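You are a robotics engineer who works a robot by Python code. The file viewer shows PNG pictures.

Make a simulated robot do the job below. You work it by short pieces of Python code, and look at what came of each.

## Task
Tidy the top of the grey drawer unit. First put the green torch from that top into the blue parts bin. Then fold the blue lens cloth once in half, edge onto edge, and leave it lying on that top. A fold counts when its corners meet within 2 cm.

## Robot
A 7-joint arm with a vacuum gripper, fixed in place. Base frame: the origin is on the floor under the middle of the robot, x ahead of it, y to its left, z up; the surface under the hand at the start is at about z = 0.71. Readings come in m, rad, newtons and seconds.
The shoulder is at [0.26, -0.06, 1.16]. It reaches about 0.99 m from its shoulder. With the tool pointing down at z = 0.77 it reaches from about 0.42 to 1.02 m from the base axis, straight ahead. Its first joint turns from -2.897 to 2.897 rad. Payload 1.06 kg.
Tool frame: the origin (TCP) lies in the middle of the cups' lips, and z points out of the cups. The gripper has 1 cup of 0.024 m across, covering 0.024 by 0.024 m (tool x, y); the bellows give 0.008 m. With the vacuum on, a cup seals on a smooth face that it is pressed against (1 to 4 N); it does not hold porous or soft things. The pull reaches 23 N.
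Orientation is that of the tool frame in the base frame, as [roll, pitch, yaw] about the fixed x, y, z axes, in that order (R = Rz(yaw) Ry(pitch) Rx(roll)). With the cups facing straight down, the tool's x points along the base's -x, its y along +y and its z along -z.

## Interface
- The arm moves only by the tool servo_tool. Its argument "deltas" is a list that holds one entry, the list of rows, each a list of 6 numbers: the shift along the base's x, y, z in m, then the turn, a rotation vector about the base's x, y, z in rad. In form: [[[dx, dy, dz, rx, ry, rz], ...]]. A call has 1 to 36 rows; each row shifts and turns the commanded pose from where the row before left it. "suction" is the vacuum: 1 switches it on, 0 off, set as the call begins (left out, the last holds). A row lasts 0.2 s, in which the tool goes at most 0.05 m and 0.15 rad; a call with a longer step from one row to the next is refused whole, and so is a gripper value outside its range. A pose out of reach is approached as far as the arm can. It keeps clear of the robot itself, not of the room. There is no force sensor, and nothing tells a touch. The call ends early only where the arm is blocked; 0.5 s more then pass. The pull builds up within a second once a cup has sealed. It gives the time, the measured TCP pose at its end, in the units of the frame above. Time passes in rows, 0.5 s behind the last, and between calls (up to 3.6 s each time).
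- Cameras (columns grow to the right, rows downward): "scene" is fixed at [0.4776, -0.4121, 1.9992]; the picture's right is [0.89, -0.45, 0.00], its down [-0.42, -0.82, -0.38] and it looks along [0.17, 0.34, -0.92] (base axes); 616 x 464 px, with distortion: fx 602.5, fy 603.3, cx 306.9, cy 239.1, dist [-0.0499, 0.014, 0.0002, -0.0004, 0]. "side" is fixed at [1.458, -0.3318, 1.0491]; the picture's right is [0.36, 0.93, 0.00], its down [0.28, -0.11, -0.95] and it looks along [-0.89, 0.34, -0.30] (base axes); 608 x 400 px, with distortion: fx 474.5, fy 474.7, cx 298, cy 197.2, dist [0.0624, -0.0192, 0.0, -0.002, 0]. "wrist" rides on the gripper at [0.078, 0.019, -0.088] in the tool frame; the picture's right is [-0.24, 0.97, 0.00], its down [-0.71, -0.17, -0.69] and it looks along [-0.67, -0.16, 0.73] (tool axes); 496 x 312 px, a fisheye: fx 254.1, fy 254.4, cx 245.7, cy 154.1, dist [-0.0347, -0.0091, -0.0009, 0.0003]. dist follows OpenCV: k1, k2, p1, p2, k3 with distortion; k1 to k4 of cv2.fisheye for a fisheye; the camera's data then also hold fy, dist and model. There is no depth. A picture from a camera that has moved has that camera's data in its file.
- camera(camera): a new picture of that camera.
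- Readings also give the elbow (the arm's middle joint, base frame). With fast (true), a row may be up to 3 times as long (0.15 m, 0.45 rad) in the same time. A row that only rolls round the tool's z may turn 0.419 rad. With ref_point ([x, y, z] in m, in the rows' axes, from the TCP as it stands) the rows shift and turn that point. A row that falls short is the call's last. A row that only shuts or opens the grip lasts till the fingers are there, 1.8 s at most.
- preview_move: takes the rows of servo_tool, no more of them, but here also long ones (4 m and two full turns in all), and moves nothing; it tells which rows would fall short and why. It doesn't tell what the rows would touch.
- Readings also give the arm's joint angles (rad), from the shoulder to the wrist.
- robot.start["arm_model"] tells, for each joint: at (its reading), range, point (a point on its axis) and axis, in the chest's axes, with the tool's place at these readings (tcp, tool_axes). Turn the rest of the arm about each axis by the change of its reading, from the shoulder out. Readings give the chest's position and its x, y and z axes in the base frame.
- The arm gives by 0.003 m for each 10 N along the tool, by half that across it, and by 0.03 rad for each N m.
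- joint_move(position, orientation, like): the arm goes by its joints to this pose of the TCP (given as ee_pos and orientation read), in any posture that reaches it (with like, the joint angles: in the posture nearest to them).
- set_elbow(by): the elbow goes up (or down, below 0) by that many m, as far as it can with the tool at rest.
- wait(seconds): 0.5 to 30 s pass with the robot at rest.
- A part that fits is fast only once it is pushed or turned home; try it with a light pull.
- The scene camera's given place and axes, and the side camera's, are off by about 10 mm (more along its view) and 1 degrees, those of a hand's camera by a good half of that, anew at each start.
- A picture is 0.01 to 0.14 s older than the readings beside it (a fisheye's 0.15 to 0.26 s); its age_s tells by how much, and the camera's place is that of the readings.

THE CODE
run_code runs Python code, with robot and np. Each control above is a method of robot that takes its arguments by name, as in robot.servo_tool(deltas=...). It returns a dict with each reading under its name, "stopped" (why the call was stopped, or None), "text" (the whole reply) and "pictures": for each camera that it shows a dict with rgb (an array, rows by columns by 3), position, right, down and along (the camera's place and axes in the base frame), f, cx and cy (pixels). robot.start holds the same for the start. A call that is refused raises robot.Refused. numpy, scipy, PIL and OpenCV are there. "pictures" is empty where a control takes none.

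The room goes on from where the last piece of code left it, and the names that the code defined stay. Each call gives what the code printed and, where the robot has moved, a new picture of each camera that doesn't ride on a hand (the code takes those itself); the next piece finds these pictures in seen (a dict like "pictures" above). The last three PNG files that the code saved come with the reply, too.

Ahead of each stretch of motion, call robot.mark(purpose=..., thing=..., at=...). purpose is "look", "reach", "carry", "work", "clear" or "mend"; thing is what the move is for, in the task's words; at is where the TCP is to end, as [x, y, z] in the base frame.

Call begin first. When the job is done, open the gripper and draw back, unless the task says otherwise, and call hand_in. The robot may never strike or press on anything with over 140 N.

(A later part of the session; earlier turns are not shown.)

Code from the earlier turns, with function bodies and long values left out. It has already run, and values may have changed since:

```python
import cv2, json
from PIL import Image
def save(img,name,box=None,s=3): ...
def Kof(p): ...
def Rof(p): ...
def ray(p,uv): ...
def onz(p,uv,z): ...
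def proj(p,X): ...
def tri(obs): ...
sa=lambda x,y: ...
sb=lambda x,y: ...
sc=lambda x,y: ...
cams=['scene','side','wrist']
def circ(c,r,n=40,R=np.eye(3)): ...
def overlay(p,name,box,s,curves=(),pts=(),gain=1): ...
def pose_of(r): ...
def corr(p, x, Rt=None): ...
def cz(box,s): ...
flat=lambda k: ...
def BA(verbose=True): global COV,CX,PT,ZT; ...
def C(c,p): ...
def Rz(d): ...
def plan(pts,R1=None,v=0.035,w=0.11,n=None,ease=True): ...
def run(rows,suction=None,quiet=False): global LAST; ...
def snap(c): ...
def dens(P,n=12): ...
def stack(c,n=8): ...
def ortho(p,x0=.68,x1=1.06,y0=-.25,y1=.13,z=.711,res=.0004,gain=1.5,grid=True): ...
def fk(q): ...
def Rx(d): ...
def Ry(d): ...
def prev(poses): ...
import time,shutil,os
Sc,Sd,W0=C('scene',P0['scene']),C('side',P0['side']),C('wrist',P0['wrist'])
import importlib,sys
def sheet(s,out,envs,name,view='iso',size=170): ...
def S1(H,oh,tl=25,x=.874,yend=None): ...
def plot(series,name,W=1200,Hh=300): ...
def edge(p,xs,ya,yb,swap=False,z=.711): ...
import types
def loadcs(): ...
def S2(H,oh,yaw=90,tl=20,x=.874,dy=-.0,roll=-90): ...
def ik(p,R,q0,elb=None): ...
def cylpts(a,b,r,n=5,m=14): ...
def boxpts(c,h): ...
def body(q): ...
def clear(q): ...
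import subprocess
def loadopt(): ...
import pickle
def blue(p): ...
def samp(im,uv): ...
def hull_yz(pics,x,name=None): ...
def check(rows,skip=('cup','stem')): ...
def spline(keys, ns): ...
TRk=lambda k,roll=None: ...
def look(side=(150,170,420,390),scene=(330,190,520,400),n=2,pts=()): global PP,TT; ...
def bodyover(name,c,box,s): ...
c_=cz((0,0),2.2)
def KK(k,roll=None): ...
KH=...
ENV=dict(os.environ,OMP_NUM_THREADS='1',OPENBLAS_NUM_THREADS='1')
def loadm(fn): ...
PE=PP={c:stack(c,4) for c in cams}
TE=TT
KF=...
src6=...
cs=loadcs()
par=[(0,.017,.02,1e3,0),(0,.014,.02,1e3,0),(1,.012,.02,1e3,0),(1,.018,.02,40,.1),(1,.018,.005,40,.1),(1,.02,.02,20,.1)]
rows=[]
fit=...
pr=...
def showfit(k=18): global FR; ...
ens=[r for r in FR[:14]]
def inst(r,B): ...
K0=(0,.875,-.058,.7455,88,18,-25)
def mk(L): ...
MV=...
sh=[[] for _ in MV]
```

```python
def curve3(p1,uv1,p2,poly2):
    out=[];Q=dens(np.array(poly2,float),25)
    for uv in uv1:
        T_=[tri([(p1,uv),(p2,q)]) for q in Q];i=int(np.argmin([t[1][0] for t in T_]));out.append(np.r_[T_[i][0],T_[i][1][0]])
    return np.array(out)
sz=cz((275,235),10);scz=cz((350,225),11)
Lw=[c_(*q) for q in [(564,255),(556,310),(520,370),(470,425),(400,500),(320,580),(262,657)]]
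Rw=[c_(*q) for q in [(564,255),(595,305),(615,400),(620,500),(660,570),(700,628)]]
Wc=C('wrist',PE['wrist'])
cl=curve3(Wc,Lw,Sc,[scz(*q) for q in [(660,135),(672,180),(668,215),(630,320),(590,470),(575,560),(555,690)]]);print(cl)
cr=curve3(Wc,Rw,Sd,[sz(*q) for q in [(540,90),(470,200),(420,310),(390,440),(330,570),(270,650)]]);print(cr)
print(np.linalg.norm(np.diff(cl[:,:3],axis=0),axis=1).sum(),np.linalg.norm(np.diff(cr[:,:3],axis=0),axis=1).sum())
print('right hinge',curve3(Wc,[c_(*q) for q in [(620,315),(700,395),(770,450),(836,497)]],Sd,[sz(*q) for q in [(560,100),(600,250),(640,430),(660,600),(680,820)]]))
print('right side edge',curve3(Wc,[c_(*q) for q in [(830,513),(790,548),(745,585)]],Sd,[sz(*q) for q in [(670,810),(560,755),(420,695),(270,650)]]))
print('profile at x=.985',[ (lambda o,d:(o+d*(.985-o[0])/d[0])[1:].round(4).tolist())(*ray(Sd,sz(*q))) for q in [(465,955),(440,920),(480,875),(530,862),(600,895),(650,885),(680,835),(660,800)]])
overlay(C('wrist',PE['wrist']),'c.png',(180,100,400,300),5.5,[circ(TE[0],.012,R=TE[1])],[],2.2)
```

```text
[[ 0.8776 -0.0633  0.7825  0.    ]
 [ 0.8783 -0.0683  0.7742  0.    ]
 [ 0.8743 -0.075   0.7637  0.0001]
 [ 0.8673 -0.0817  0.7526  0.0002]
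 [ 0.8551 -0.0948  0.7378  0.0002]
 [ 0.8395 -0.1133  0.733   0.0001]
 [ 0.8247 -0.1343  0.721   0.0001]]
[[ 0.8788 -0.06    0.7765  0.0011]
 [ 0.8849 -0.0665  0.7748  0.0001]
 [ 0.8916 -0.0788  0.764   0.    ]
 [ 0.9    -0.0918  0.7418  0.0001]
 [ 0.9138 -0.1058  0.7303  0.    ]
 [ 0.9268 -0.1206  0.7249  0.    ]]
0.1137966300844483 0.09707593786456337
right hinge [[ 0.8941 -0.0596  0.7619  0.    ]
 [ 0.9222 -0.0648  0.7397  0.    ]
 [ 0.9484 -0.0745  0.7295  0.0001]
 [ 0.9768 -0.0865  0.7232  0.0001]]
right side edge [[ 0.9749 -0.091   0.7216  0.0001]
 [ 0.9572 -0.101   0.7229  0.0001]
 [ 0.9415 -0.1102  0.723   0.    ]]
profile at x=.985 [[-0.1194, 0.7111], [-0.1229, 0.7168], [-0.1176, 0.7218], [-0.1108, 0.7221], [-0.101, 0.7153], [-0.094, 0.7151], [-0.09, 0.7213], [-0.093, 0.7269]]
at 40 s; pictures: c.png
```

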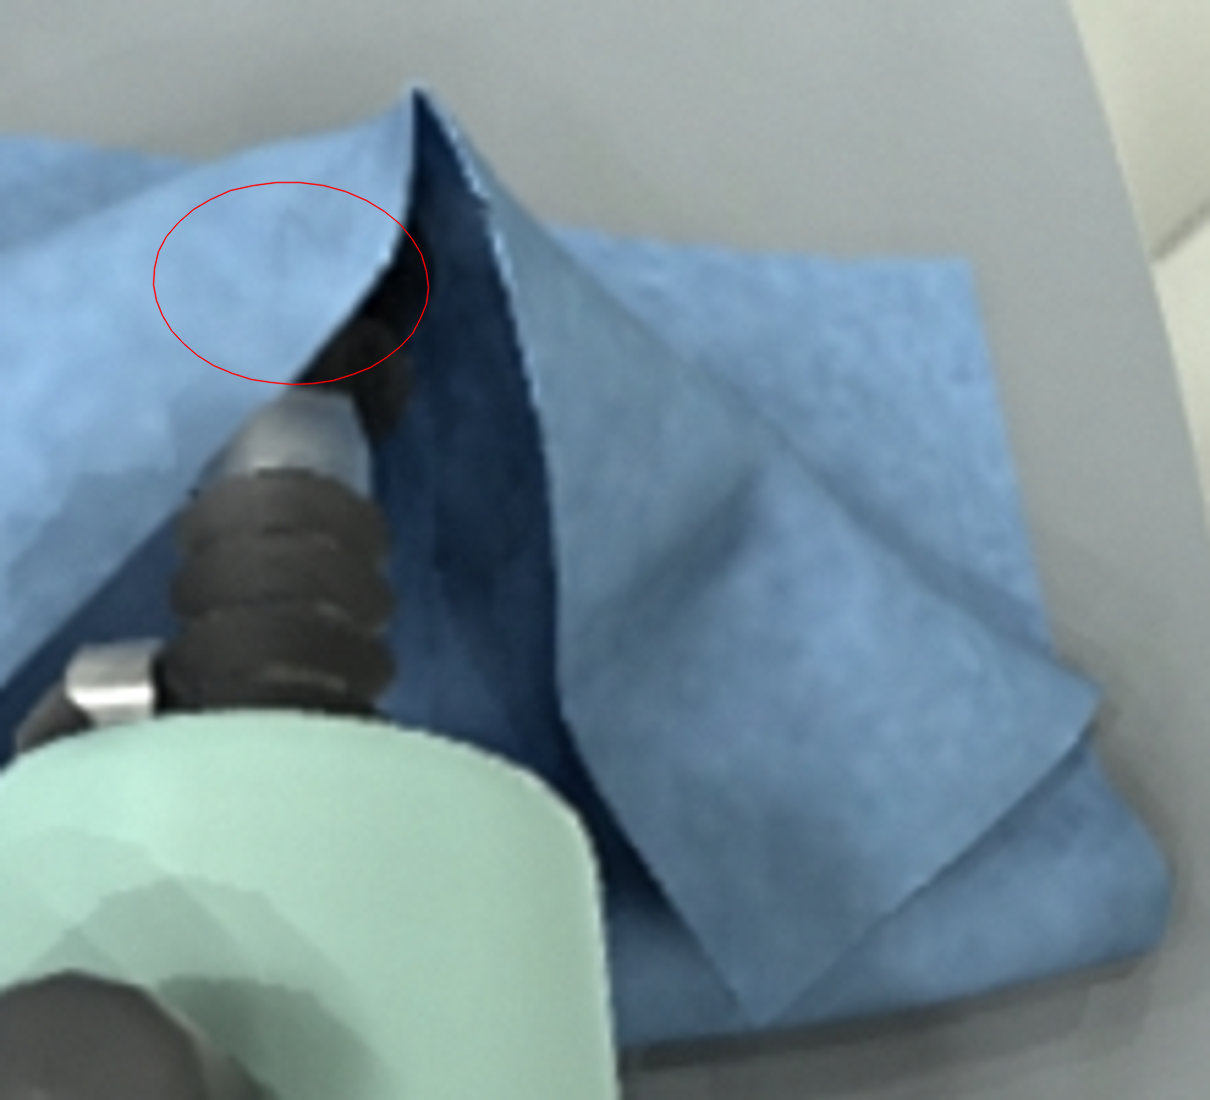

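```python
asm=r'''
import numpy as np,pickle,sys,time
import clothsim as cs
FE=np.array([[.823,-.136,.715],[.8395,-.1133,.730],[.8551,-.0948,.740],[.8673,-.0817,.7526],[.8743,-.075,.7625],[.878,-.067,.772],[.880,-.061,.778],[.8855,-.0665,.773],[.8916,-.0788,.762],[.9,-.0918,.7418],[.9138,-.1058,.7303],[.9268,-.1206,.7249]])
RI=np.array([[.980,-.0235,.711],[.986,-.075,.711],[.987,-.1194,.7111],[.987,-.1229,.7168],[.986,-.1176,.7218],[.985,-.1108,.7221],[.984,-.101,.7153],[.983,-.094,.7151],[.981,-.088,.719],[.976,-.090,.7235],[.957,-.101,.723],[.9268,-.1206,.7249]])
LE=np.array([[.763,-.027,.711],[.768,-.08,.711],[.767,-.124,.7111],[.767,-.1275,.7168],[.767,-.122,.7218],[.768,-.115,.7221],[.770,-.106,.7153],[.771,-.099,.7151],[.770,-.095,.719],[.774,-.100,.7235],[.795,-.117,.7245],[.823,-.136,.715]])
def resamp(P,n):
    s=np.r_[0,np.cumsum(np.linalg.norm(np.diff(P,axis=0),axis=1))];t=np.linspace(0,s[-1],n);return np.c_[[np.interp(t,s,P[:,k]) for k in range(3)]].T
def inst(r,B):
    s=cs.Cloth(B,**r['m']);s.X=np.repeat(r['X'][:,:,None],B,2);s.th=np.repeat(r['th'][:,None],B,1);s.tp=np.repeat(r['tp'][:,None],B,1);return s
def job(r):
    s=inst(r,1);n=s.n;le=np.arange(n)[::-1];ids=np.r_[np.arange(n)*n,le[:-1],le[:-1]+n*(n-1)]
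    T=np.vstack([resamp(FE,n),resamp(LE,n)[:-1],resamp(RI,n)[:-1]]);Tl=(T-s.O).T.astype(np.float32)
    p=np.array([[.875,-.058,.7455]]);R=cs.TR(88,18,-25)[None];d0=s.damp;s.damp=25
    for i in range(1100):
        k=.012*min(i/250,1)*np.clip((900-i)/300,0,1)
        d=Tl-s.X[:,ids,0];s.V[:,ids,0]+=np.clip(d,-.004,.004)*k/.00125
        s.step(.00125,(p,R,p,R))
    s.damp=d0
    for i in range(600): s.step(.00125,(p,R,p,R))
    e=np.linalg.norm(s.W()[0,ids]-T,axis=1)
    return dict(r,e3=np.sqrt((e[:n]**2).mean()*.6+(e[n:]**2).mean()*.4),X=s.X[:,:,0].copy(),th=s.th[:,0].copy(),tp=s.tp[:,0].copy())
if __name__=='__main__':
    from multiprocessing import Pool
    FR=sorted(pickle.load(open('fit.pk','rb')),key=lambda r:np.nan_to_num(r['e'][2]+.3*r['e'][1]+.3*r['e'][0],nan=9))[:130]
    with Pool(2) as P: R=P.map(job,FR,1)
    pickle.dump(R,open('asm.pk','wb'))
'''
open('asm.py','w').write(asm)
pr=subprocess.Popen([sys.executable,'asm.py'],stdout=open('opt.log','w'),stderr=subprocess.STDOUT,env=ENV,start_new_session=True);pr.wait(timeout=590);print(open('opt.log').read())
AR=sorted(pickle.load(open('asm.pk','rb')),key=lambda r:np.nan_to_num(r['e3']+.15*r['e'][2]+.1*r['e'][0],nan=9));ims=[]
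for r in AR[:20]:
    print(round(r['e3']*1000,1),(np.array(r['e'])*1000).round(),{a:round(float(b),3) for a,b in r['m'].items() if a not in('sub','x0','y0','seed')})
    s=inst(r,1);ims.append(cs.draw(s,s.W()[0],None,None,300,'top')[20:200])
Image.fromarray(np.vstack([np.hstack(ims[i:i+4]) for i in range(0,20,4)])).save('a.png')
```

```text
7.9 [ 2.  9. 17.] {'jit': 0.2, 'n': 13.0, 'damp': 4.3, 'c': 0.019, 'lin': 0.409, 'comp': 0.868, 'shear': 0.31, 'ky': 34.536, 'k2': 0.253, 'muc': 1.479, 'mut': 0.639, 'mus': 0.811}
7.7 [ 8. 10. 15.] {'jit': 0.3, 'n': 15.0, 'damp': 3.73, 'c': 0.017, 'lin': 0.591, 'comp': 0.305, 'shear': 0.58, 'ky': 41.23, 'k2': 0.177, 'muc': 1.116, 'mut': 0.643, 'mus': 0.446}
9.1 [12.  8.  7.] {'jit': 0.2, 'n': 15.0, 'damp': 6.115, 'c': 0.018, 'lin': 0.429, 'comp': 0.91, 'shear': 0.67, 'ky': 30.396, 'k2': 0.115, 'muc': 1.624, 'mut': 0.488, 'mus': 0.536}
10.0 [ 1. 10. 12.] {'jit': 0.3, 'n': 13.0, 'damp': 4.136, 'c': 0.022, 'lin': 0.6, 'comp': 0.55, 'shear': 0.199, 'ky': 42.61, 'k2': 0.497, 'muc': 1.657, 'mut': 0.516, 'mus': 0.832}
9.6 [ 8. 10. 10.] {'jit': 0.3, 'n': 15.0, 'damp': 3.73, 'c': 0.017, 'lin': 0.681, 'comp': 0.197, 'shear': 0.87, 'ky': 48.629, 'k2': 0.349, 'muc': 1.094, 'mut': 0.535, 'mus': 0.357}
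10.6 [ 7. 11. 10.] {'jit': 0.2, 'n': 13.0, 'damp': 4.3, 'c': 0.017, 'lin': 0.256, 'comp': 0.141, 'shear': 0.537, 'ky': 44.955, 'k2': 0.174, 'muc': 1.32, 'mut': 0.404, 'mus': 0.681}
9.9 [13. 11. 13.] {'jit': 0.3, 'n': 15.0, 'damp': 3.73, 'c': 0.016, 'lin': 0.073, 'comp': 0.198, 'shear': 0.714, 'ky': 69.991, 'k2': 0.327, 'muc': 1.303, 'mut': 0.463, 'mus': 0.677}
11.3 [ 6. 11. 10.] {'alt': 1.0, 'n': 13.0, 'damp': 8.652, 'c': 0.018, 'lin': 0.367, 'comp': 0.954, 'shear': 0.454, 'ky': 34.919, 'k2': 0.161, 'muc': 1.421, 'mut': 0.84, 'mus': 0.466}
10.6 [ 4. 10. 18.] {'jit': 0.3, 'n': 13.0, 'damp': 4.136, 'c': 0.02, 'lin': 0.862, 'comp': 0.147, 'shear': 0.495, 'ky': 32.133, 'k2': 0.149, 'muc': 1.522, 'mut': 0.455, 'mus': 0.708}
10.3 [ 6.  8. 19.] {'jit': 0.1, 'n': 14.0, 'damp': 8.857, 'c': 0.016, 'lin': 0.513, 'comp': 0.161, 'shear': 0.931, 'ky': 61.152, 'k2': 0.415, 'muc': 1.737, 'mut': 0.682, 'mus': 0.703}
10.3 [ 6.  9. 19.] {'jit': 0.2, 'n': 13.0, 'damp': 4.3, 'c': 0.016, 'lin': 0.022, 'comp': 0.098, 'shear': 0.543, 'ky': 91.417, 'k2': 0.147, 'muc': 1.16, 'mut': 0.604, 'mus': 0.569}
10.6 [12. 11. 13.] {'jit': 0.1, 'n': 15.0, 'damp': 4.31, 'c': 0.02, 'lin': 0.458, 'comp': 0.106, 'shear': 0.447, 'ky': 51.911, 'k2': 0.239, 'muc': 1.567, 'mut': 0.514, 'mus': 0.884}
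11.6 [ 4.  9. 12.] {'jit': 0.3, 'n': 12.0, 'damp': 6.448, 'c': 0.016, 'lin': 0.719, 'comp': 0.407, 'shear': 0.189, 'ky': 54.014, 'k2': 0.113, 'muc': 1.59, 'mut': 0.462, 'mus': 0.712}
10.9 [10. 10. 13.] {'jit': 0.2, 'n': 15.0, 'damp': 6.115, 'c': 0.02, 'lin': 0.009, 'comp': 0.33, 'shear': 0.158, 'ky': 29.917, 'k2': 0.428, 'muc': 1.386, 'mut': 0.778, 'mus': 0.527}
11.7 [ 2. 15. 14.] {'jit': 0.2, 'n': 15.0, 'damp': 6.115, 'c': 0.023, 'lin': 0.919, 'comp': 0.095, 'shear': 0.525, 'ky': 39.261, 'k2': 0.273, 'muc': 1.133, 'mut': 0.713, 'mus': 0.408}
11.6 [ 5.  8. 13.] {'alt': 1.0, 'n': 13.0, 'damp': 3.564, 'c': 0.018, 'lin': 0.584, 'comp': 0.1, 'shear': 1.0, 'ky': 61.784, 'k2': 0.348, 'muc': 1.04, 'mut': 0.464, 'mus': 0.786}
11.3 [ 3. 10. 17.] {'jit': 0.3, 'n': 13.0, 'damp': 4.643, 'c': 0.015, 'lin': 0.362, 'comp': 0.108, 'shear': 1.0, 'ky': 179.272, 'k2': 0.403, 'muc': 1.167, 'mut': 0.839, 'mus': 0.374}
12.1 [ 2.  6. 14.] {'jit': 0.1, 'n': 14.0, 'damp': 6.092, 'c': 0.022, 'lin': 0.584, 'comp': 0.404, 'shear': 0.425, 'ky': 29.301, 'k2': 0.209, 'muc': 1.65, 'mut': 0.474, 'mus': 0.551}
11.9 [ 8.  9. 11.] {'jit': 0.1, 'n': 13.0, 'damp': 4.635, 'c': 0.018, 'lin': 0.048, 'comp': 0.208, 'shear': 0.158, 'ky': 29.29, 'k2': 0.386, 'muc': 1.326, 'mut': 0.698, 'mus': 0.845}
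11.7 [ 5. 13. 15.] {'jit': 0.3, 'n': 14.0, 'damp': 3.531, 'c': 0.018, 'lin': 0.614, 'comp': 0.294, 'shear': 0.217, 'ky': 70.761, 'k2': 0.513, 'muc': 1.035, 'mut': 0.785, 'mus': 0.339}
at 40 s; pictures: a.png
```

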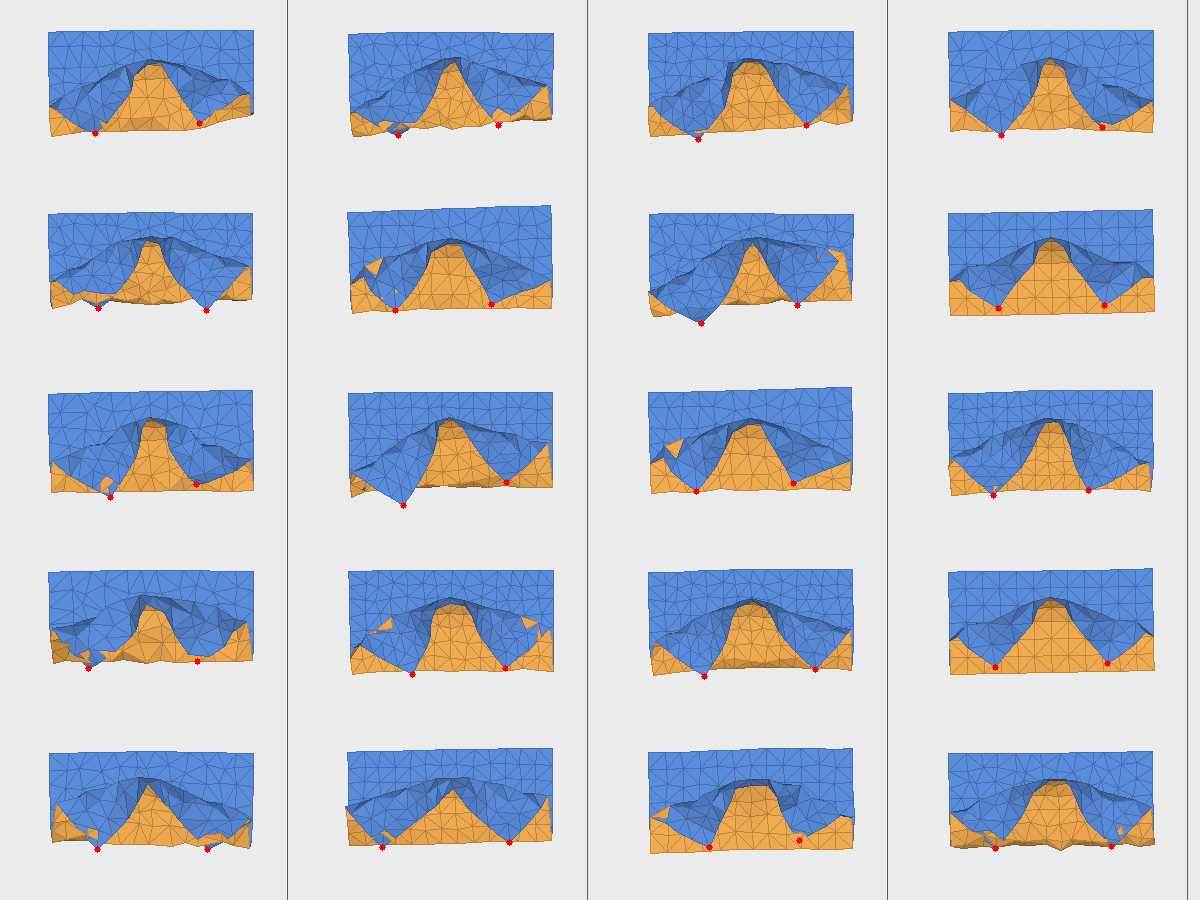

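```python
pickle.dump([AR[i] for i in (0,2,3,5,7,8,9,10,11,12,13,14,15,17)],open('ens.pk','wb'))
opt3=r'''
import numpy as np,pickle,sys,time
import clothsim as cs
from asm import inst
K0=(0,.875,-.058,.7455,88,18,-25)
def mint(z,t,roll=-25):
    while t<85:
        R=cs.TR(90,t,roll)
        if min((R@l)[2] for l in ([-.04,.017,-.05],[-.04,-.017,-.05]))+z>.722 and z+.198*np.sin(np.radians(t))>.78: break
        t+=1
    return t
def keys(v):
    v=v.reshape(-1,5);K=[K0]
    for x,y,z,yaw,t in v: K.append((.35,x,y,z,yaw,mint(z,t),-25))
    k=K[-1];K+=[(.3,k[1],k[2],.80,k[4],k[5]+25,-25),(.25,k[1],k[2],.80,k[4],k[5]+25,-25)]
    return K
def cost(s):
    W=s.W().reshape(s.B,s.n,s.n,3);d=np.linalg.norm((W-W[:,:,::-1])[...,:2],axis=3)[:,:,:s.n//2]*1000
    return np.nan_to_num(d.mean((1,2))*1.5+.15*(np.minimum(d[:,0,0],90)+np.minimum(d[:,-1,0],90)),nan=200)
def job(a):
    V,r=a;s=inst(r,len(V));s.play([cs.traj(keys(v)) for v in V],dt=.00125);return cost(s),cs.errs(s)*1000
if __name__=='__main__':
    fam=sys.argv[1];ens=pickle.load(open('ens.pk','rb'));rg=np.random.default_rng(4)
    mu=np.array([[-.012,-.075,.737,5,25],[-.04,-.08,.742,10,25],[-.06,-.065,.752,10,25],[-.085,-.04,.745,10,28],[-.1,-.02,.738,10,35]])
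    sg=1 if fam=='L' else -1;mu[:,0]=.875+sg*mu[:,0];mu[:,3]=88+sg*mu[:,3];mu=mu.ravel()
    sd=np.array([[.012,.014,.008,10,8],[.014,.015,.01,14,10],[.016,.016,.013,16,10],[.016,.018,.013,16,12],[.018,.018,.01,16,14]]).ravel()
    lo=np.tile([.76,-.13,.728,45,8],5);hi=np.tile([1.0,.03,.80,130 if fam=='L' else 95,80],5);log=[]
    for it in range(11):
        t=time.time();V=np.clip(mu+sd*rg.normal(size=(32,len(mu))),lo,hi);V[0]=mu
        ii=rg.choice(len(ens),5,replace=False);R=[job((V,ens[i])) for i in ii];c=np.array([r[0] for r in R]);o=np.argsort(c.mean(0))[:7]
        log.append((V,ii,c,np.array([r[1] for r in R])));mu=.2*mu+.8*V[o].mean(0);sd=.72*sd+.28*V[o].std(0)*1.1
        pickle.dump((mu,sd,log),open('mu3%s.pk'%fam,'wb'))
        print(fam,it,round(time.time()-t),c.mean().round(1),ii,np.linalg.norm(log[-1][3][:,0,:,:2],axis=2).round().astype(int).tolist(),c.mean(0)[o[:4]].round(),flush=True)
'''
open('opt3.py','w').write(opt3)
prs=[subprocess.Popen([sys.executable,'opt3.py',f],stdout=open('opt%s.log'%f,'w'),stderr=subprocess.STDOUT,env=ENV,start_new_session=True) for f in 'LR']
time.sleep(580)
for f in 'LR': print(open('opt%s.log'%f).read())
```

```text
L 0 138 61.0 [ 8  5  0 13 10] [[26, 138], [34, 118], [19, 109], [57, 113], [5, 119]] [43. 45. 46. 48.]
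L 1 136 56.8 [ 0  9 10  7 12] [[36, 97], [92, 109], [5, 118], [2, 126], [6, 104]] [41. 43. 43. 44.]
L 2 190 36.4 [ 7  4  8 11 10] [[3, 127], [2, 104], [23, 21], [9, 11], [3, 104]] [23. 27. 28. 28.]

R 0 149 54.0 [ 8  5  0 13 10] [[95, 66], [137, 88], [71, 40], [123, 10], [134, 11]] [35. 37. 41. 41.]
R 1 140 50.3 [ 0  9 10  7 12] [[16, 16], [103, 21], [134, 11], [119, 5], [104, 3]] [35. 36. 36. 36.]
R 2 194 43.8 [ 7  4  8 11 10] [[119, 4], [120, 39], [124, 16], [15, 23], [134, 13]] [34. 34. 35. 38.]
at 40 s; pictures: none, as the robot has not moved
```

```python
t=time.time()
while time.time()-t<570 and any(p.poll() is None for p in prs): time.sleep(5)
for f in 'LR':
    print(open('opt%s.log'%f).read());m3=pickle.load(open('mu3%s.pk'%f,'rb'));print(np.c_[m3[0].reshape(-1,5),m3[1].reshape(-1,5)])
```

```text
L 0 138 61.0 [ 8  5  0 13 10] [[26, 138], [34, 118], [19, 109], [57, 113], [5, 119]] [43. 45. 46. 48.]
L 1 136 56.8 [ 0  9 10  7 12] [[36, 97], [92, 109], [5, 118], [2, 126], [6, 104]] [41. 43. 43. 44.]
L 2 190 36.4 [ 7  4  8 11 10] [[3, 127], [2, 104], [23, 21], [9, 11], [3, 104]] [23. 27. 28. 28.]
L 3 151 48.4 [ 1  7  2  0 13] [[24, 98], [3, 126], [5, 139], [26, 97], [59, 80]] [32. 35. 36. 39.]
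L 4 162 43.5 [10  0  2  5 12] [[128, 112], [7, 107], [4, 116], [14, 122], [7, 104]] [31. 33. 34. 34.]
L 5 121 49.4 [ 2  5  6 13  7] [[5, 76], [29, 121], [40, 30], [24, 92], [5, 126]] [36. 37. 39. 40.]
L 6 164 49.1 [12 10  6  9  8] [[2, 103], [129, 113], [43, 30], [42, 85], [15, 15]] [36. 37. 41. 41.]

[[ 0.8744 -0.0855  0.7363 98.7149 25.1985  0.0058  0.0068  0.005   9.1897
   7.3312]
 [ 0.8422 -0.0692  0.7358 94.3892 28.5201  0.01    0.0125  0.0065 12.2855
   6.5152]
 [ 0.8265 -0.0295  0.7432 78.4813 17.6507  0.0144  0.0118  0.0101 13.3688
   7.3025]
 [ 0.7918 -0.0529  0.7489 95.7453 23.3945  0.0146  0.0171  0.0112 17.9776
  13.2775]
 [ 0.7687 -0.0079  0.7519 85.9341 43.8144  0.0118  0.0163  0.0075 13.6783
   9.7206]]
R 0 149 54.0 [ 8  5  0 13 10] [[95, 66], [137, 88], [71, 40], [123, 10], [134, 11]] [35. 37. 41. 41.]
R 1 140 50.3 [ 0  9 10  7 12] [[16, 16], [103, 21], [134, 11], [119, 5], [104, 3]] [35. 36. 36. 36.]
R 2 194 43.8 [ 7  4  8 11 10] [[119, 4], [120, 39], [124, 16], [15, 23], [134, 13]] [34. 34. 35. 38.]
R 3 153 47.4 [ 1  7  2  0 13] [[119, 13], [119, 4], [80, 59], [6, 12], [18, 11]] [34. 34. 35. 36.]
R 4 164 44.9 [10  0  2  5 12] [[136, 16], [5, 8], [75, 52], [134, 10], [2, 1]] [30. 31. 32. 33.]
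R 5 162 50.1 [ 2  5  6 13  7] [[43, 24], [134, 69], [137, 26], [65, 30], [119, 4]] [35. 42. 42. 43.]

[[ 0.8806 -0.0703  0.7305 71.3794 25.6198  0.01    0.0141  0.0038  7.7769
   7.5584]
 [ 0.9126 -0.082   0.7322 70.5587 26.34    0.0094  0.0142  0.0054  8.0385
   7.9482]
 [ 0.9299 -0.0549  0.7329 74.6041 40.4377  0.0153  0.0161  0.0065  9.9277
   9.9557]
 [ 0.9413 -0.0209  0.7387 82.4138 26.0784  0.0148  0.0184  0.0093 11.8239
  10.6775]
 [ 0.9614 -0.0072  0.7383 88.4648 31.2598  0.0177  0.0177  0.0068 11.0658
  10.2133]]
at 40 s; pictures: none, as the robot has not moved
```

```python
t=time.time()
while time.time()-t<585 and any(p.poll() is None for p in prs): time.sleep(5)
for f in 'LR':
    print(open('opt%s.log'%f).read()[-450:]);m3=pickle.load(open('mu3%s.pk'%f,'rb'));print(np.c_[m3[0].reshape(-1,5),m3[1].reshape(-1,5)])
```

```text
[43, 30], [42, 85], [15, 15]] [36. 37. 41. 41.]
L 7 213 37.0 [ 8  6 11  7  4] [[16, 16], [35, 26], [30, 44], [6, 101], [104, 104]] [29. 29. 31. 32.]
L 8 183 39.1 [12 11  2 10 13] [[3, 1], [17, 25], [5, 74], [128, 113], [16, 103]] [29. 30. 32. 32.]
L 9 138 44.0 [10 11 13  0  4] [[128, 113], [9, 9], [17, 100], [5, 106], [104, 104]] [33. 34. 34. 35.]
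L 10 168 39.3 [ 3 13  8 11  6] [[3, 105], [13, 114], [14, 13], [8, 9], [26, 21]] [28. 30. 31. 33.]

[[  0.8722  -0.0852   0.7341 100.8512  24.5915   0.0063   0.0059   0.0048
    8.6461   6.0005]
 [  0.8322  -0.0729   0.7381 100.0105  28.5006   0.0075   0.0105   0.0066
   11.5658   5.2923]
 [  0.8351  -0.025    0.7436  85.2254  22.1145   0.014    0.01     0.0089
   12.8393   6.4153]
 [  0.7966  -0.0616   0.7542 113.949   20.8097   0.0158   0.0152   0.0116
   18.5098   9.6589]
 [  0.7661  -0.0117   0.7483  82.7881  39.8039   0.0077   0.0128   0.0055
   12.8121   9.5682]]
34, 69], [137, 26], [65, 30], [119, 4]] [35. 42. 42. 43.]
R 6 192 45.9 [12 10  6  9  8] [[3, 1], [131, 5], [128, 7], [103, 13], [123, 14]] [34. 34. 36. 38.]
R 7 184 38.4 [ 8  6 11  7  4] [[28, 23], [128, 21], [13, 20], [119, 4], [104, 2]] [27. 29. 30. 30.]
R 8 169 32.0 [12 11  2 10 13] [[2, 0], [10, 15], [33, 17], [130, 2], [19, 12]] [18. 19. 20. 21.]
R 9 152 27.8 [10 11 13  0  4] [[128, 2], [8, 11], [22, 14], [5, 7], [104, 2]] [18. 23. 23. 23.]

[[ 0.8775 -0.0817  0.7313 69.0572 28.5421  0.0097  0.0123  0.0032  6.7935
   7.4723]
 [ 0.9044 -0.083   0.7349 69.5926 28.773   0.0072  0.0079  0.0038  5.568
   8.1177]
 [ 0.9134 -0.0461  0.7311 71.0388 43.0456  0.011   0.0124  0.0039  8.7424
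   9.2973]
 [ 0.9265 -0.0022  0.7309 86.3817 31.6186  0.0134  0.0148  0.0056  8.4309
   8.7531]
 [ 0.9783 -0.0121  0.74   76.6258 19.2977  0.0165  0.0132  0.0054  7.9608
   8.5884]]
at 40 s; pictures: none, as the robot has not moved
```

```python
t=time.time()
while time.time()-t<300 and any(p.poll() is None for p in prs): time.sleep(5)
def loadx(fn):
    m=types.ModuleType('m');t=open(fn).read().replace('import clothsim as cs','').replace('from asm import inst','');m.cs=cs;m.inst=inst;exec(t,m.__dict__);return m
o3=loadx('opt3.py');ens=pickle.load(open('ens.pk','rb'))
muR=pickle.load(open('mu3R.pk','rb'))[0];muL=pickle.load(open('mu3L.pk','rb'))[0];print(np.array(o3.keys(muR)))
shR=[];shL=[];ST=[]
for r in ens:
    s=inst(r,2);out=s.play([cs.traj(o3.keys(v)) for v in (muR,muL)],dt=.00125,rec=(.35,.7,1.05,1.4,1.75,9));print((cs.errs(s)*1000).round().reshape(2,-1)[:,[0,1,3,4]].tolist())
    ST.append([dict(r,X=s.X[:,:,e].copy(),th=s.th[:,e].copy(),tp=s.tp[:,e].copy()) for e in (0,1)])
    for e,sh in ((0,shR),(1,shL)): sh.append(np.hstack([cs.draw(s,W[e],p[e],R[e],200,'top')[15:125] for W,p,R in out]))
Image.fromarray(np.vstack(shR[:11])).save('a.png')
```

```text
[[  0.       0.875   -0.058    0.7455  88.      18.     -25.    ]
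 [  0.35     0.8757  -0.0794   0.7313  64.859   33.4552 -25.    ]
 [  0.35     0.9053  -0.0802   0.7359  69.4634  29.312  -25.    ]
 [  0.35     0.9103  -0.0424   0.7304  69.5822  41.7819 -25.    ]
 [  0.35     0.9253   0.0023   0.7316  85.0391  33.2321 -25.    ]
 [  0.35     0.9789  -0.0011   0.738   77.787   27.8885 -25.    ]
 [  0.3      0.9789  -0.0011   0.8     77.787   52.8885 -25.    ]
 [  0.25     0.9789  -0.0011   0.8     77.787   52.8885 -25.    ]]
[[1.0, -5.0, 1.0, -7.0], [-1.0, -5.0, -67.0, -81.0]]
[[64.0, -102.0, -2.0, -2.0], [-19.0, -19.0, -61.0, -83.0]]
[[11.0, 23.0, 10.0, 4.0], [-5.0, -2.0, -6.0, 3.0]]
[[44.0, -95.0, -31.0, -55.0], [-2.0, -2.0, -71.0, -77.0]]
[[73.0, -73.0, -70.0, -76.0], [73.0, -73.0, -71.0, -76.0]]
[[74.0, -105.0, -47.0, -53.0], [-8.0, -8.0, -75.0, -98.0]]
[[4.0, 10.0, 3.0, 10.0], [-21.0, -41.0, -28.0, 14.0]]
[[1.0, 0.0, 3.0, -4.0], [-4.0, 0.0, -74.0, -68.0]]
[[64.0, -84.0, 12.0, 13.0], [-14.0, -5.0, -13.0, 4.0]]
[[58.0, -62.0, 7.0, 36.0], [-22.0, -58.0, -95.0, -21.0]]
[[89.0, -92.0, -1.0, 2.0], [88.0, -93.0, -58.0, -97.0]]
[[6.0, -1.0, 2.0, -9.0], [-5.0, -6.0, -8.0, -0.0]]
[[0.0, -2.0, 1.0, -1.0], [-0.0, -2.0, 0.0, -1.0]]
[[8.0, 23.0, 8.0, 14.0], [-3.0, 16.0, -57.0, -94.0]]
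at 40 s; pictures: a.png
```

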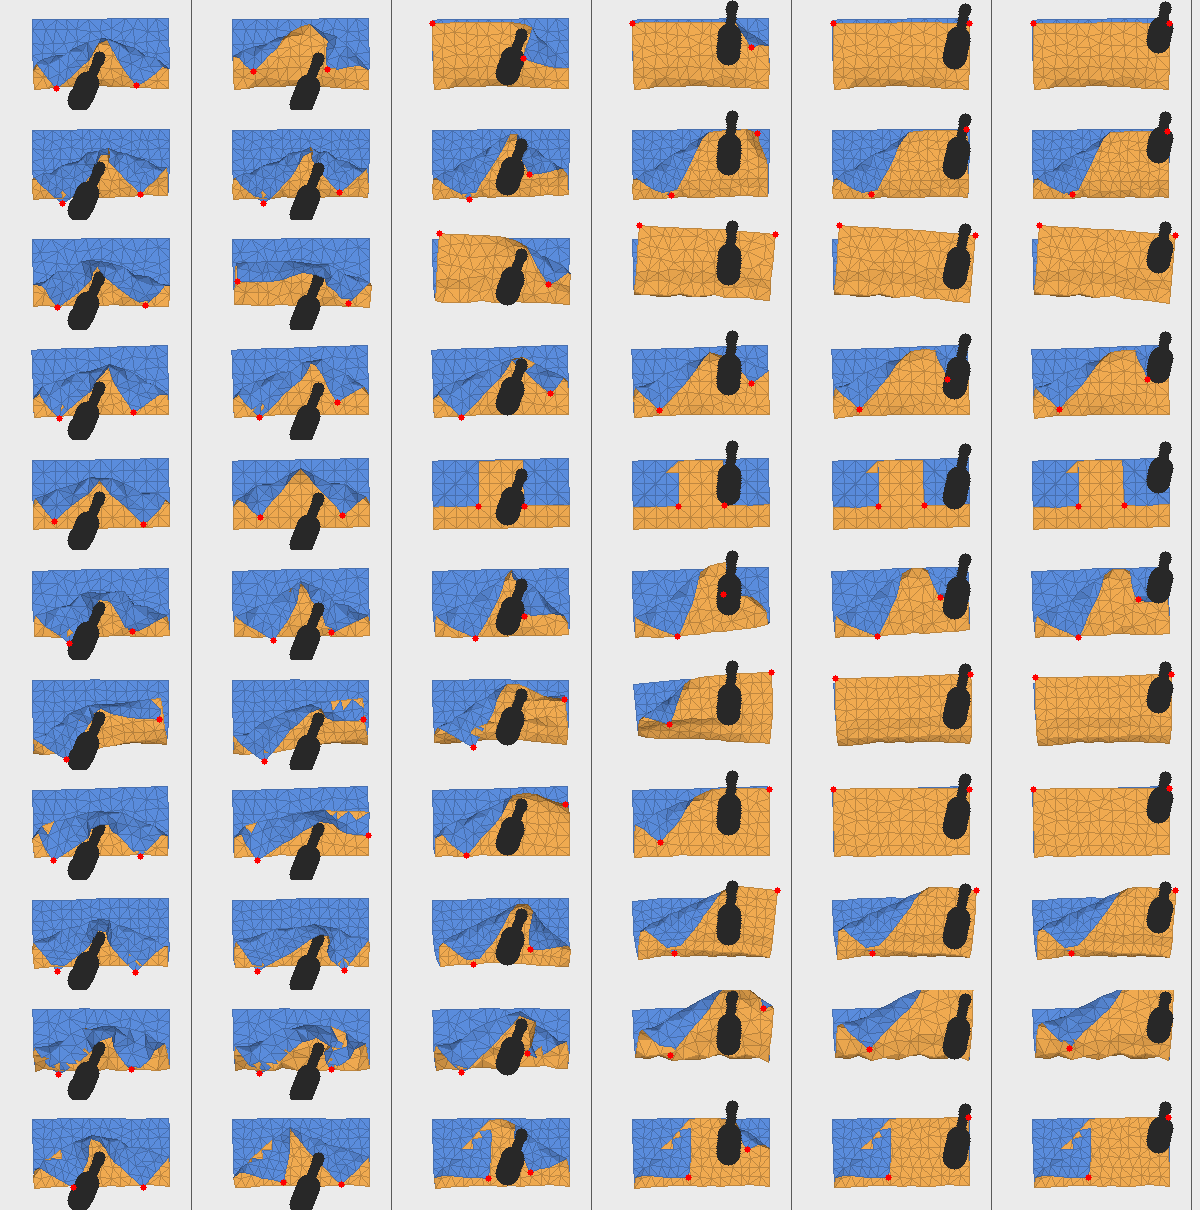

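```python
ROLL=-25
rows=spline([KK((.878,-.079,.7325,69,32))],[4]);check(rows);print(np.linalg.norm(rows[:,3:],axis=1))
robot.mark(purpose='work',thing='blue lens cloth',at=[.975,-.005,.738])
r=run(rows)
def look2():
    look(side=(230,205,430,355),scene=(340,200,480,320),n=3)
look2()
```

```text
min clearance (0.004, 'body', 'unit', 0.0) max ik err 0.0 q end [0.66 1.56 0.72 1.22 0.44 0.66 0.56]
[0.1028 0.1028 0.1028 0.1028]
n 4 t 41.4 pos [ 0.878  -0.0794  0.7333] err [-0.002   0.0003  0.0008] rerr [ 0.0024  0.0003 -0.0006] stopped None q [0.623, 1.532, 0.641, 1.216, 0.574, 0.695, 0.476]
at 42 s; pictures: scene, side, c.png, b.png, a.png
```

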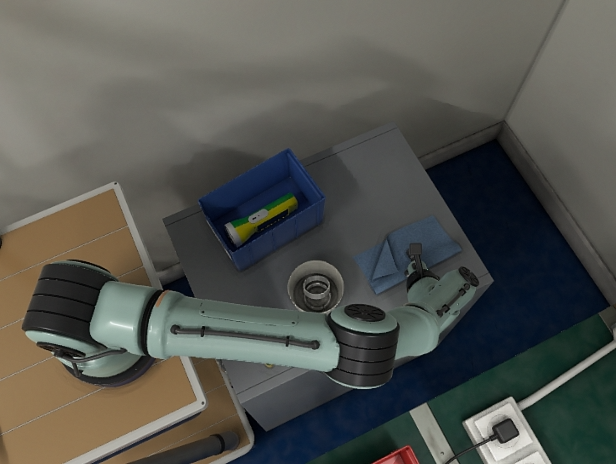

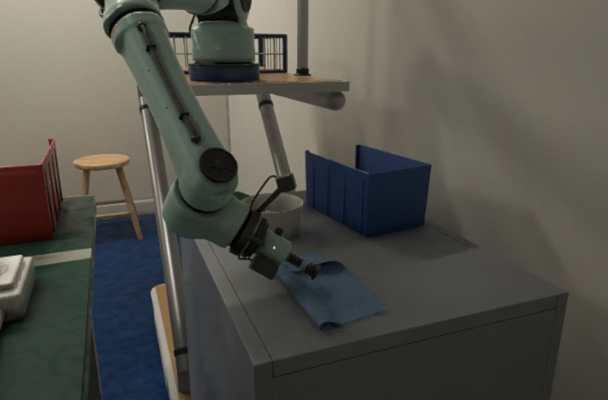

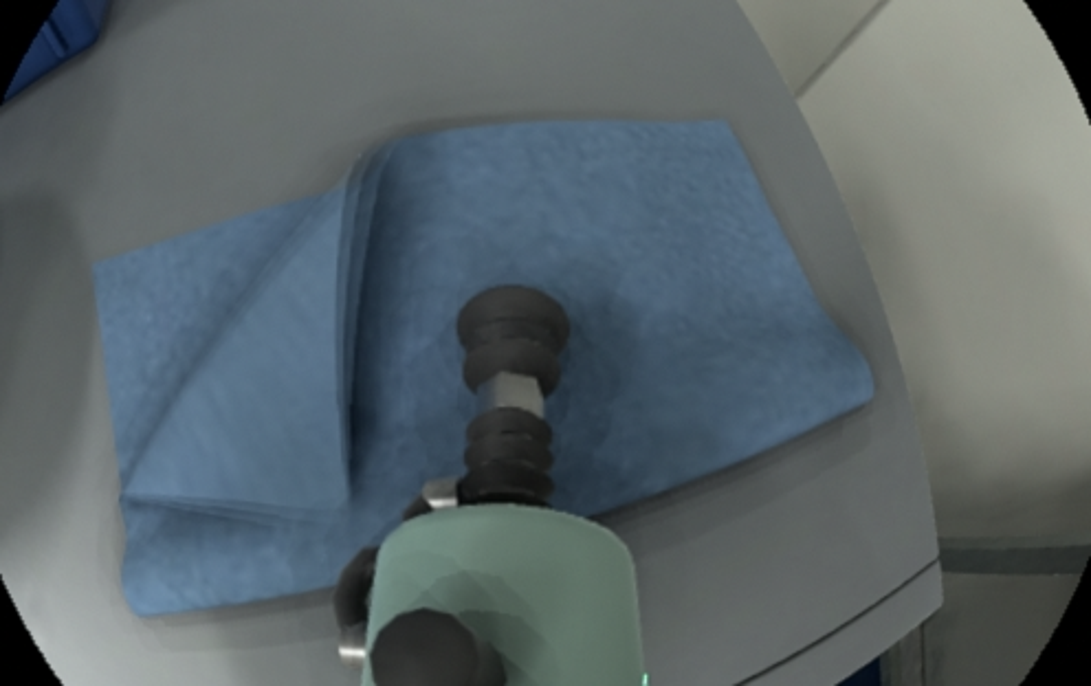

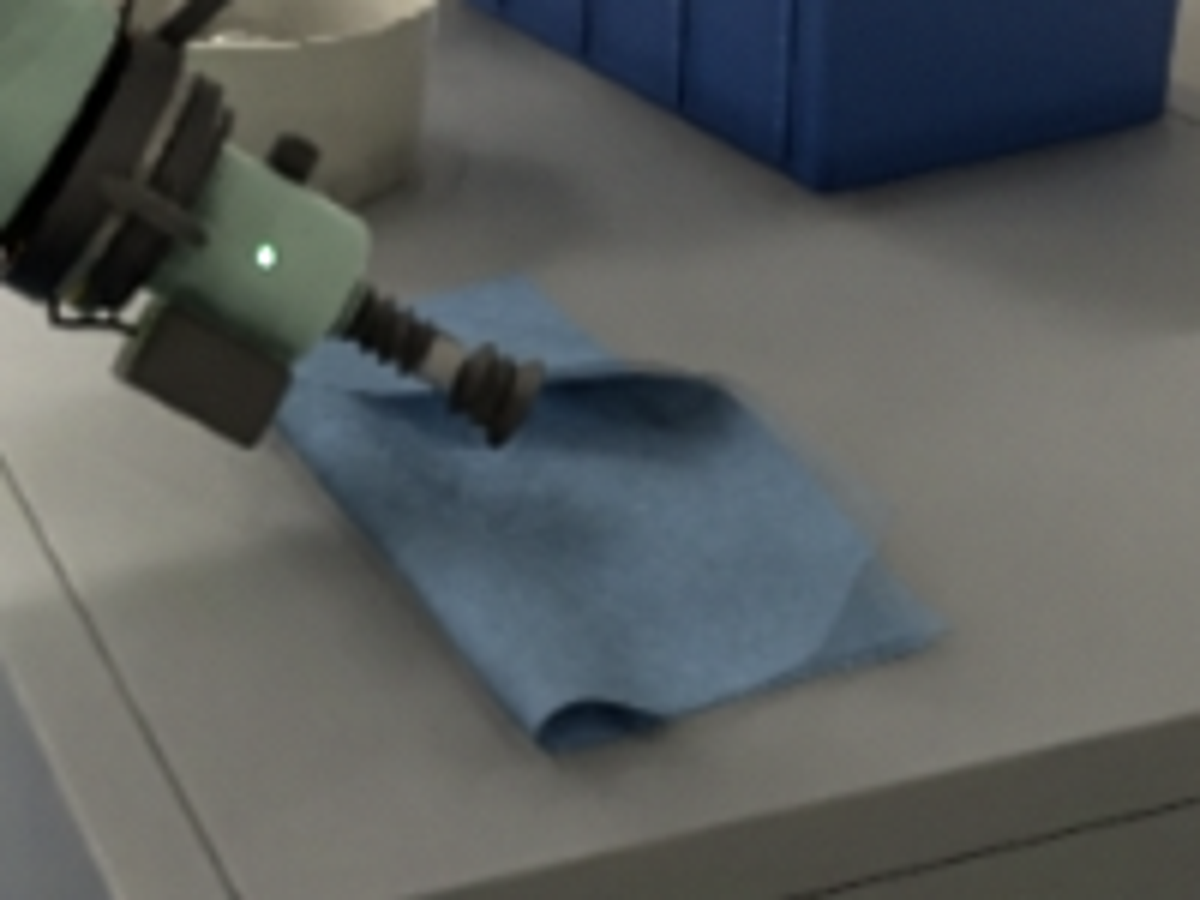

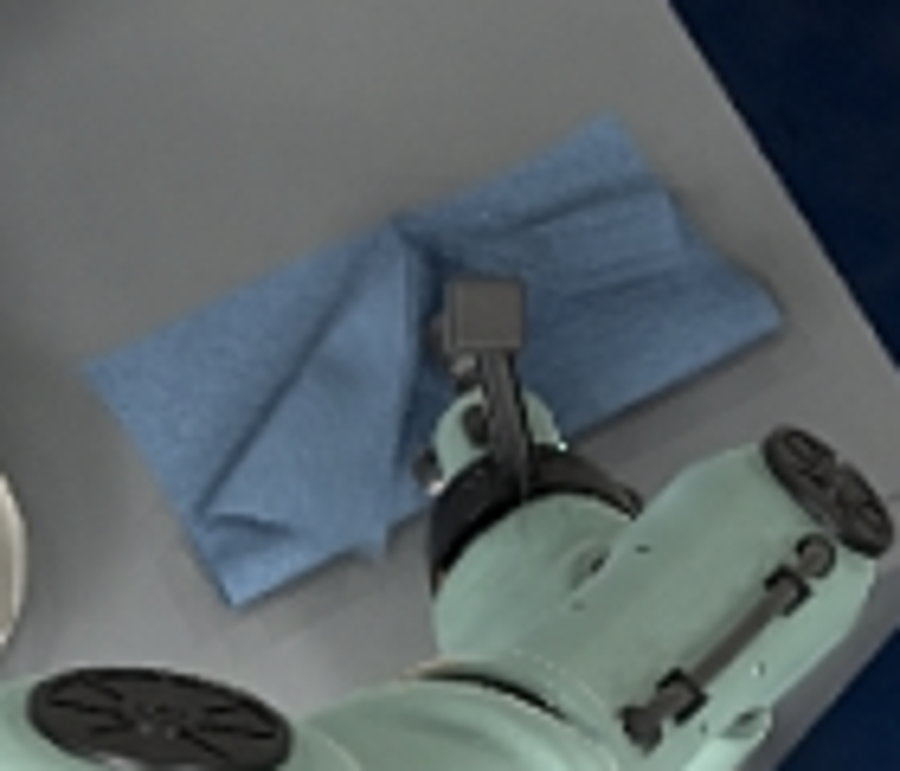

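```python
look(side=(230,205,430,355),scene=(340,200,480,320),n=1)
a1=PP['wrist']['rgb'];a2=snap('wrist')['rgb'];print(np.abs(cv2.GaussianBlur(a1-a2.astype(float),(0,0),2)).max())
```

```text
2.7062743964846425
at 43 s; pictures: c.png, b.png, a.png
```

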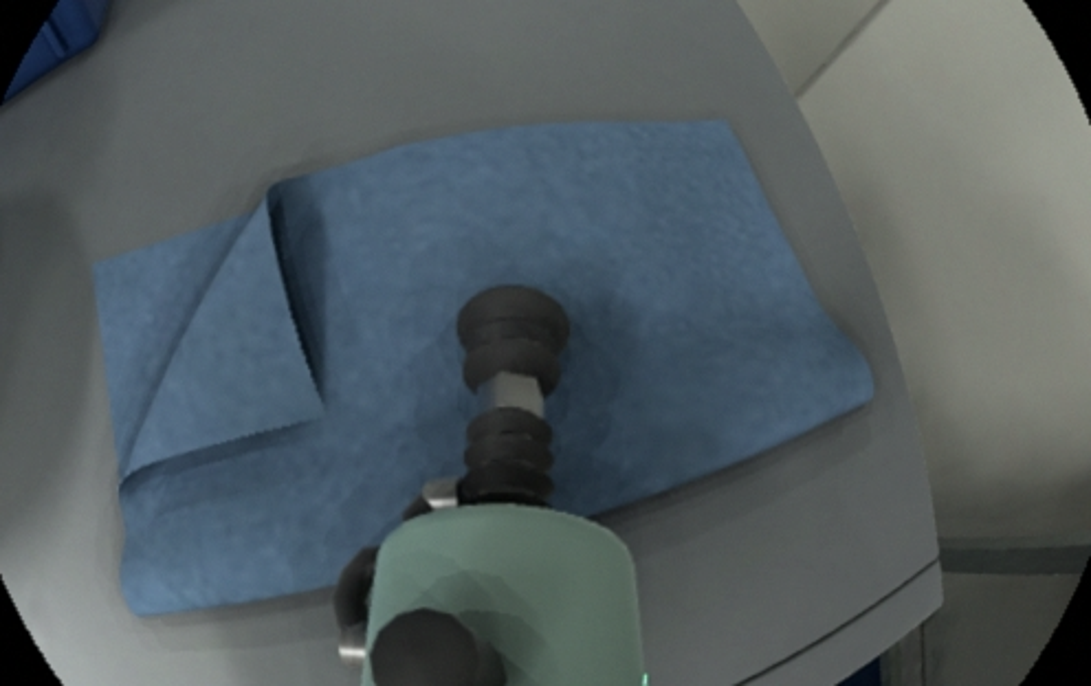

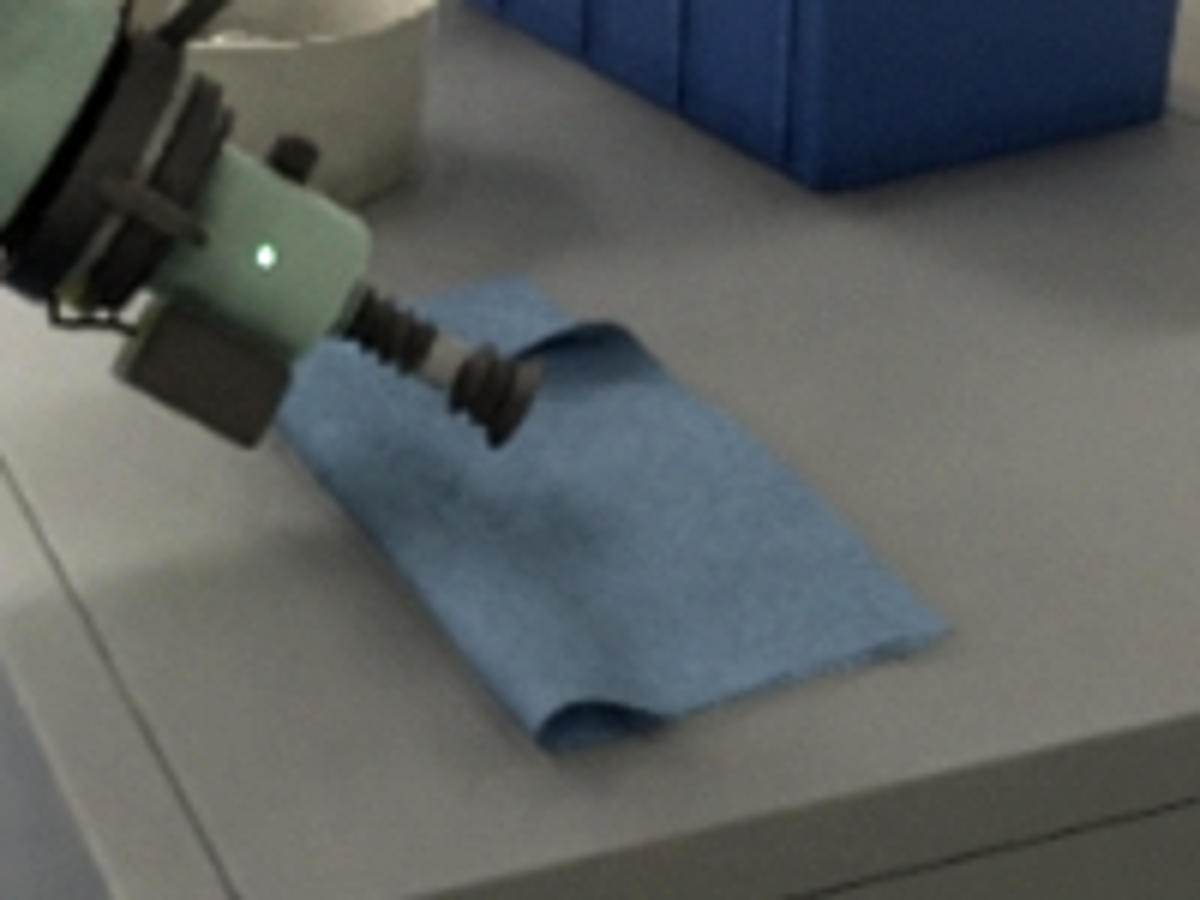

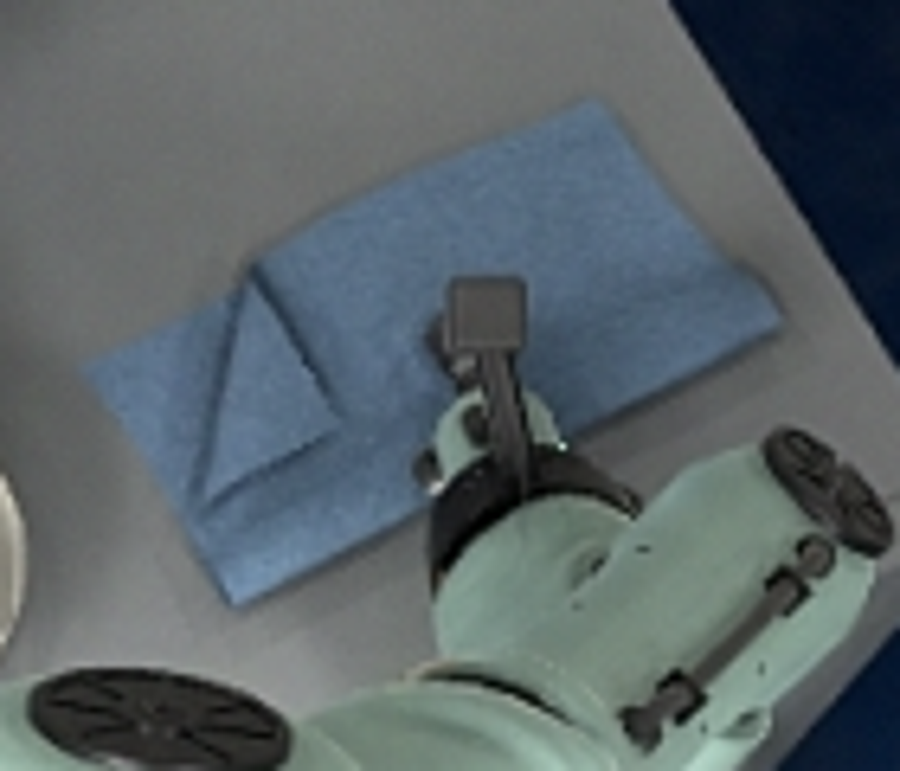

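```python
PG=PP={c:stack(c,5) for c in cams};TG=TT
Wc=C('wrist',PG['wrist'])
overlay(Wc,'c.png',(30,70,170,240),6.5,[],[],1.8)
overlay(C('side',PG['side']),'b.png',(285,240,355,290),16,[],[],2.4)
overlay(C('scene',PG['scene']),'a.png',(348,232,408,298),14,[],[],1.9)
```

```text
at 43 s; pictures: c.png, b.png, a.png
```

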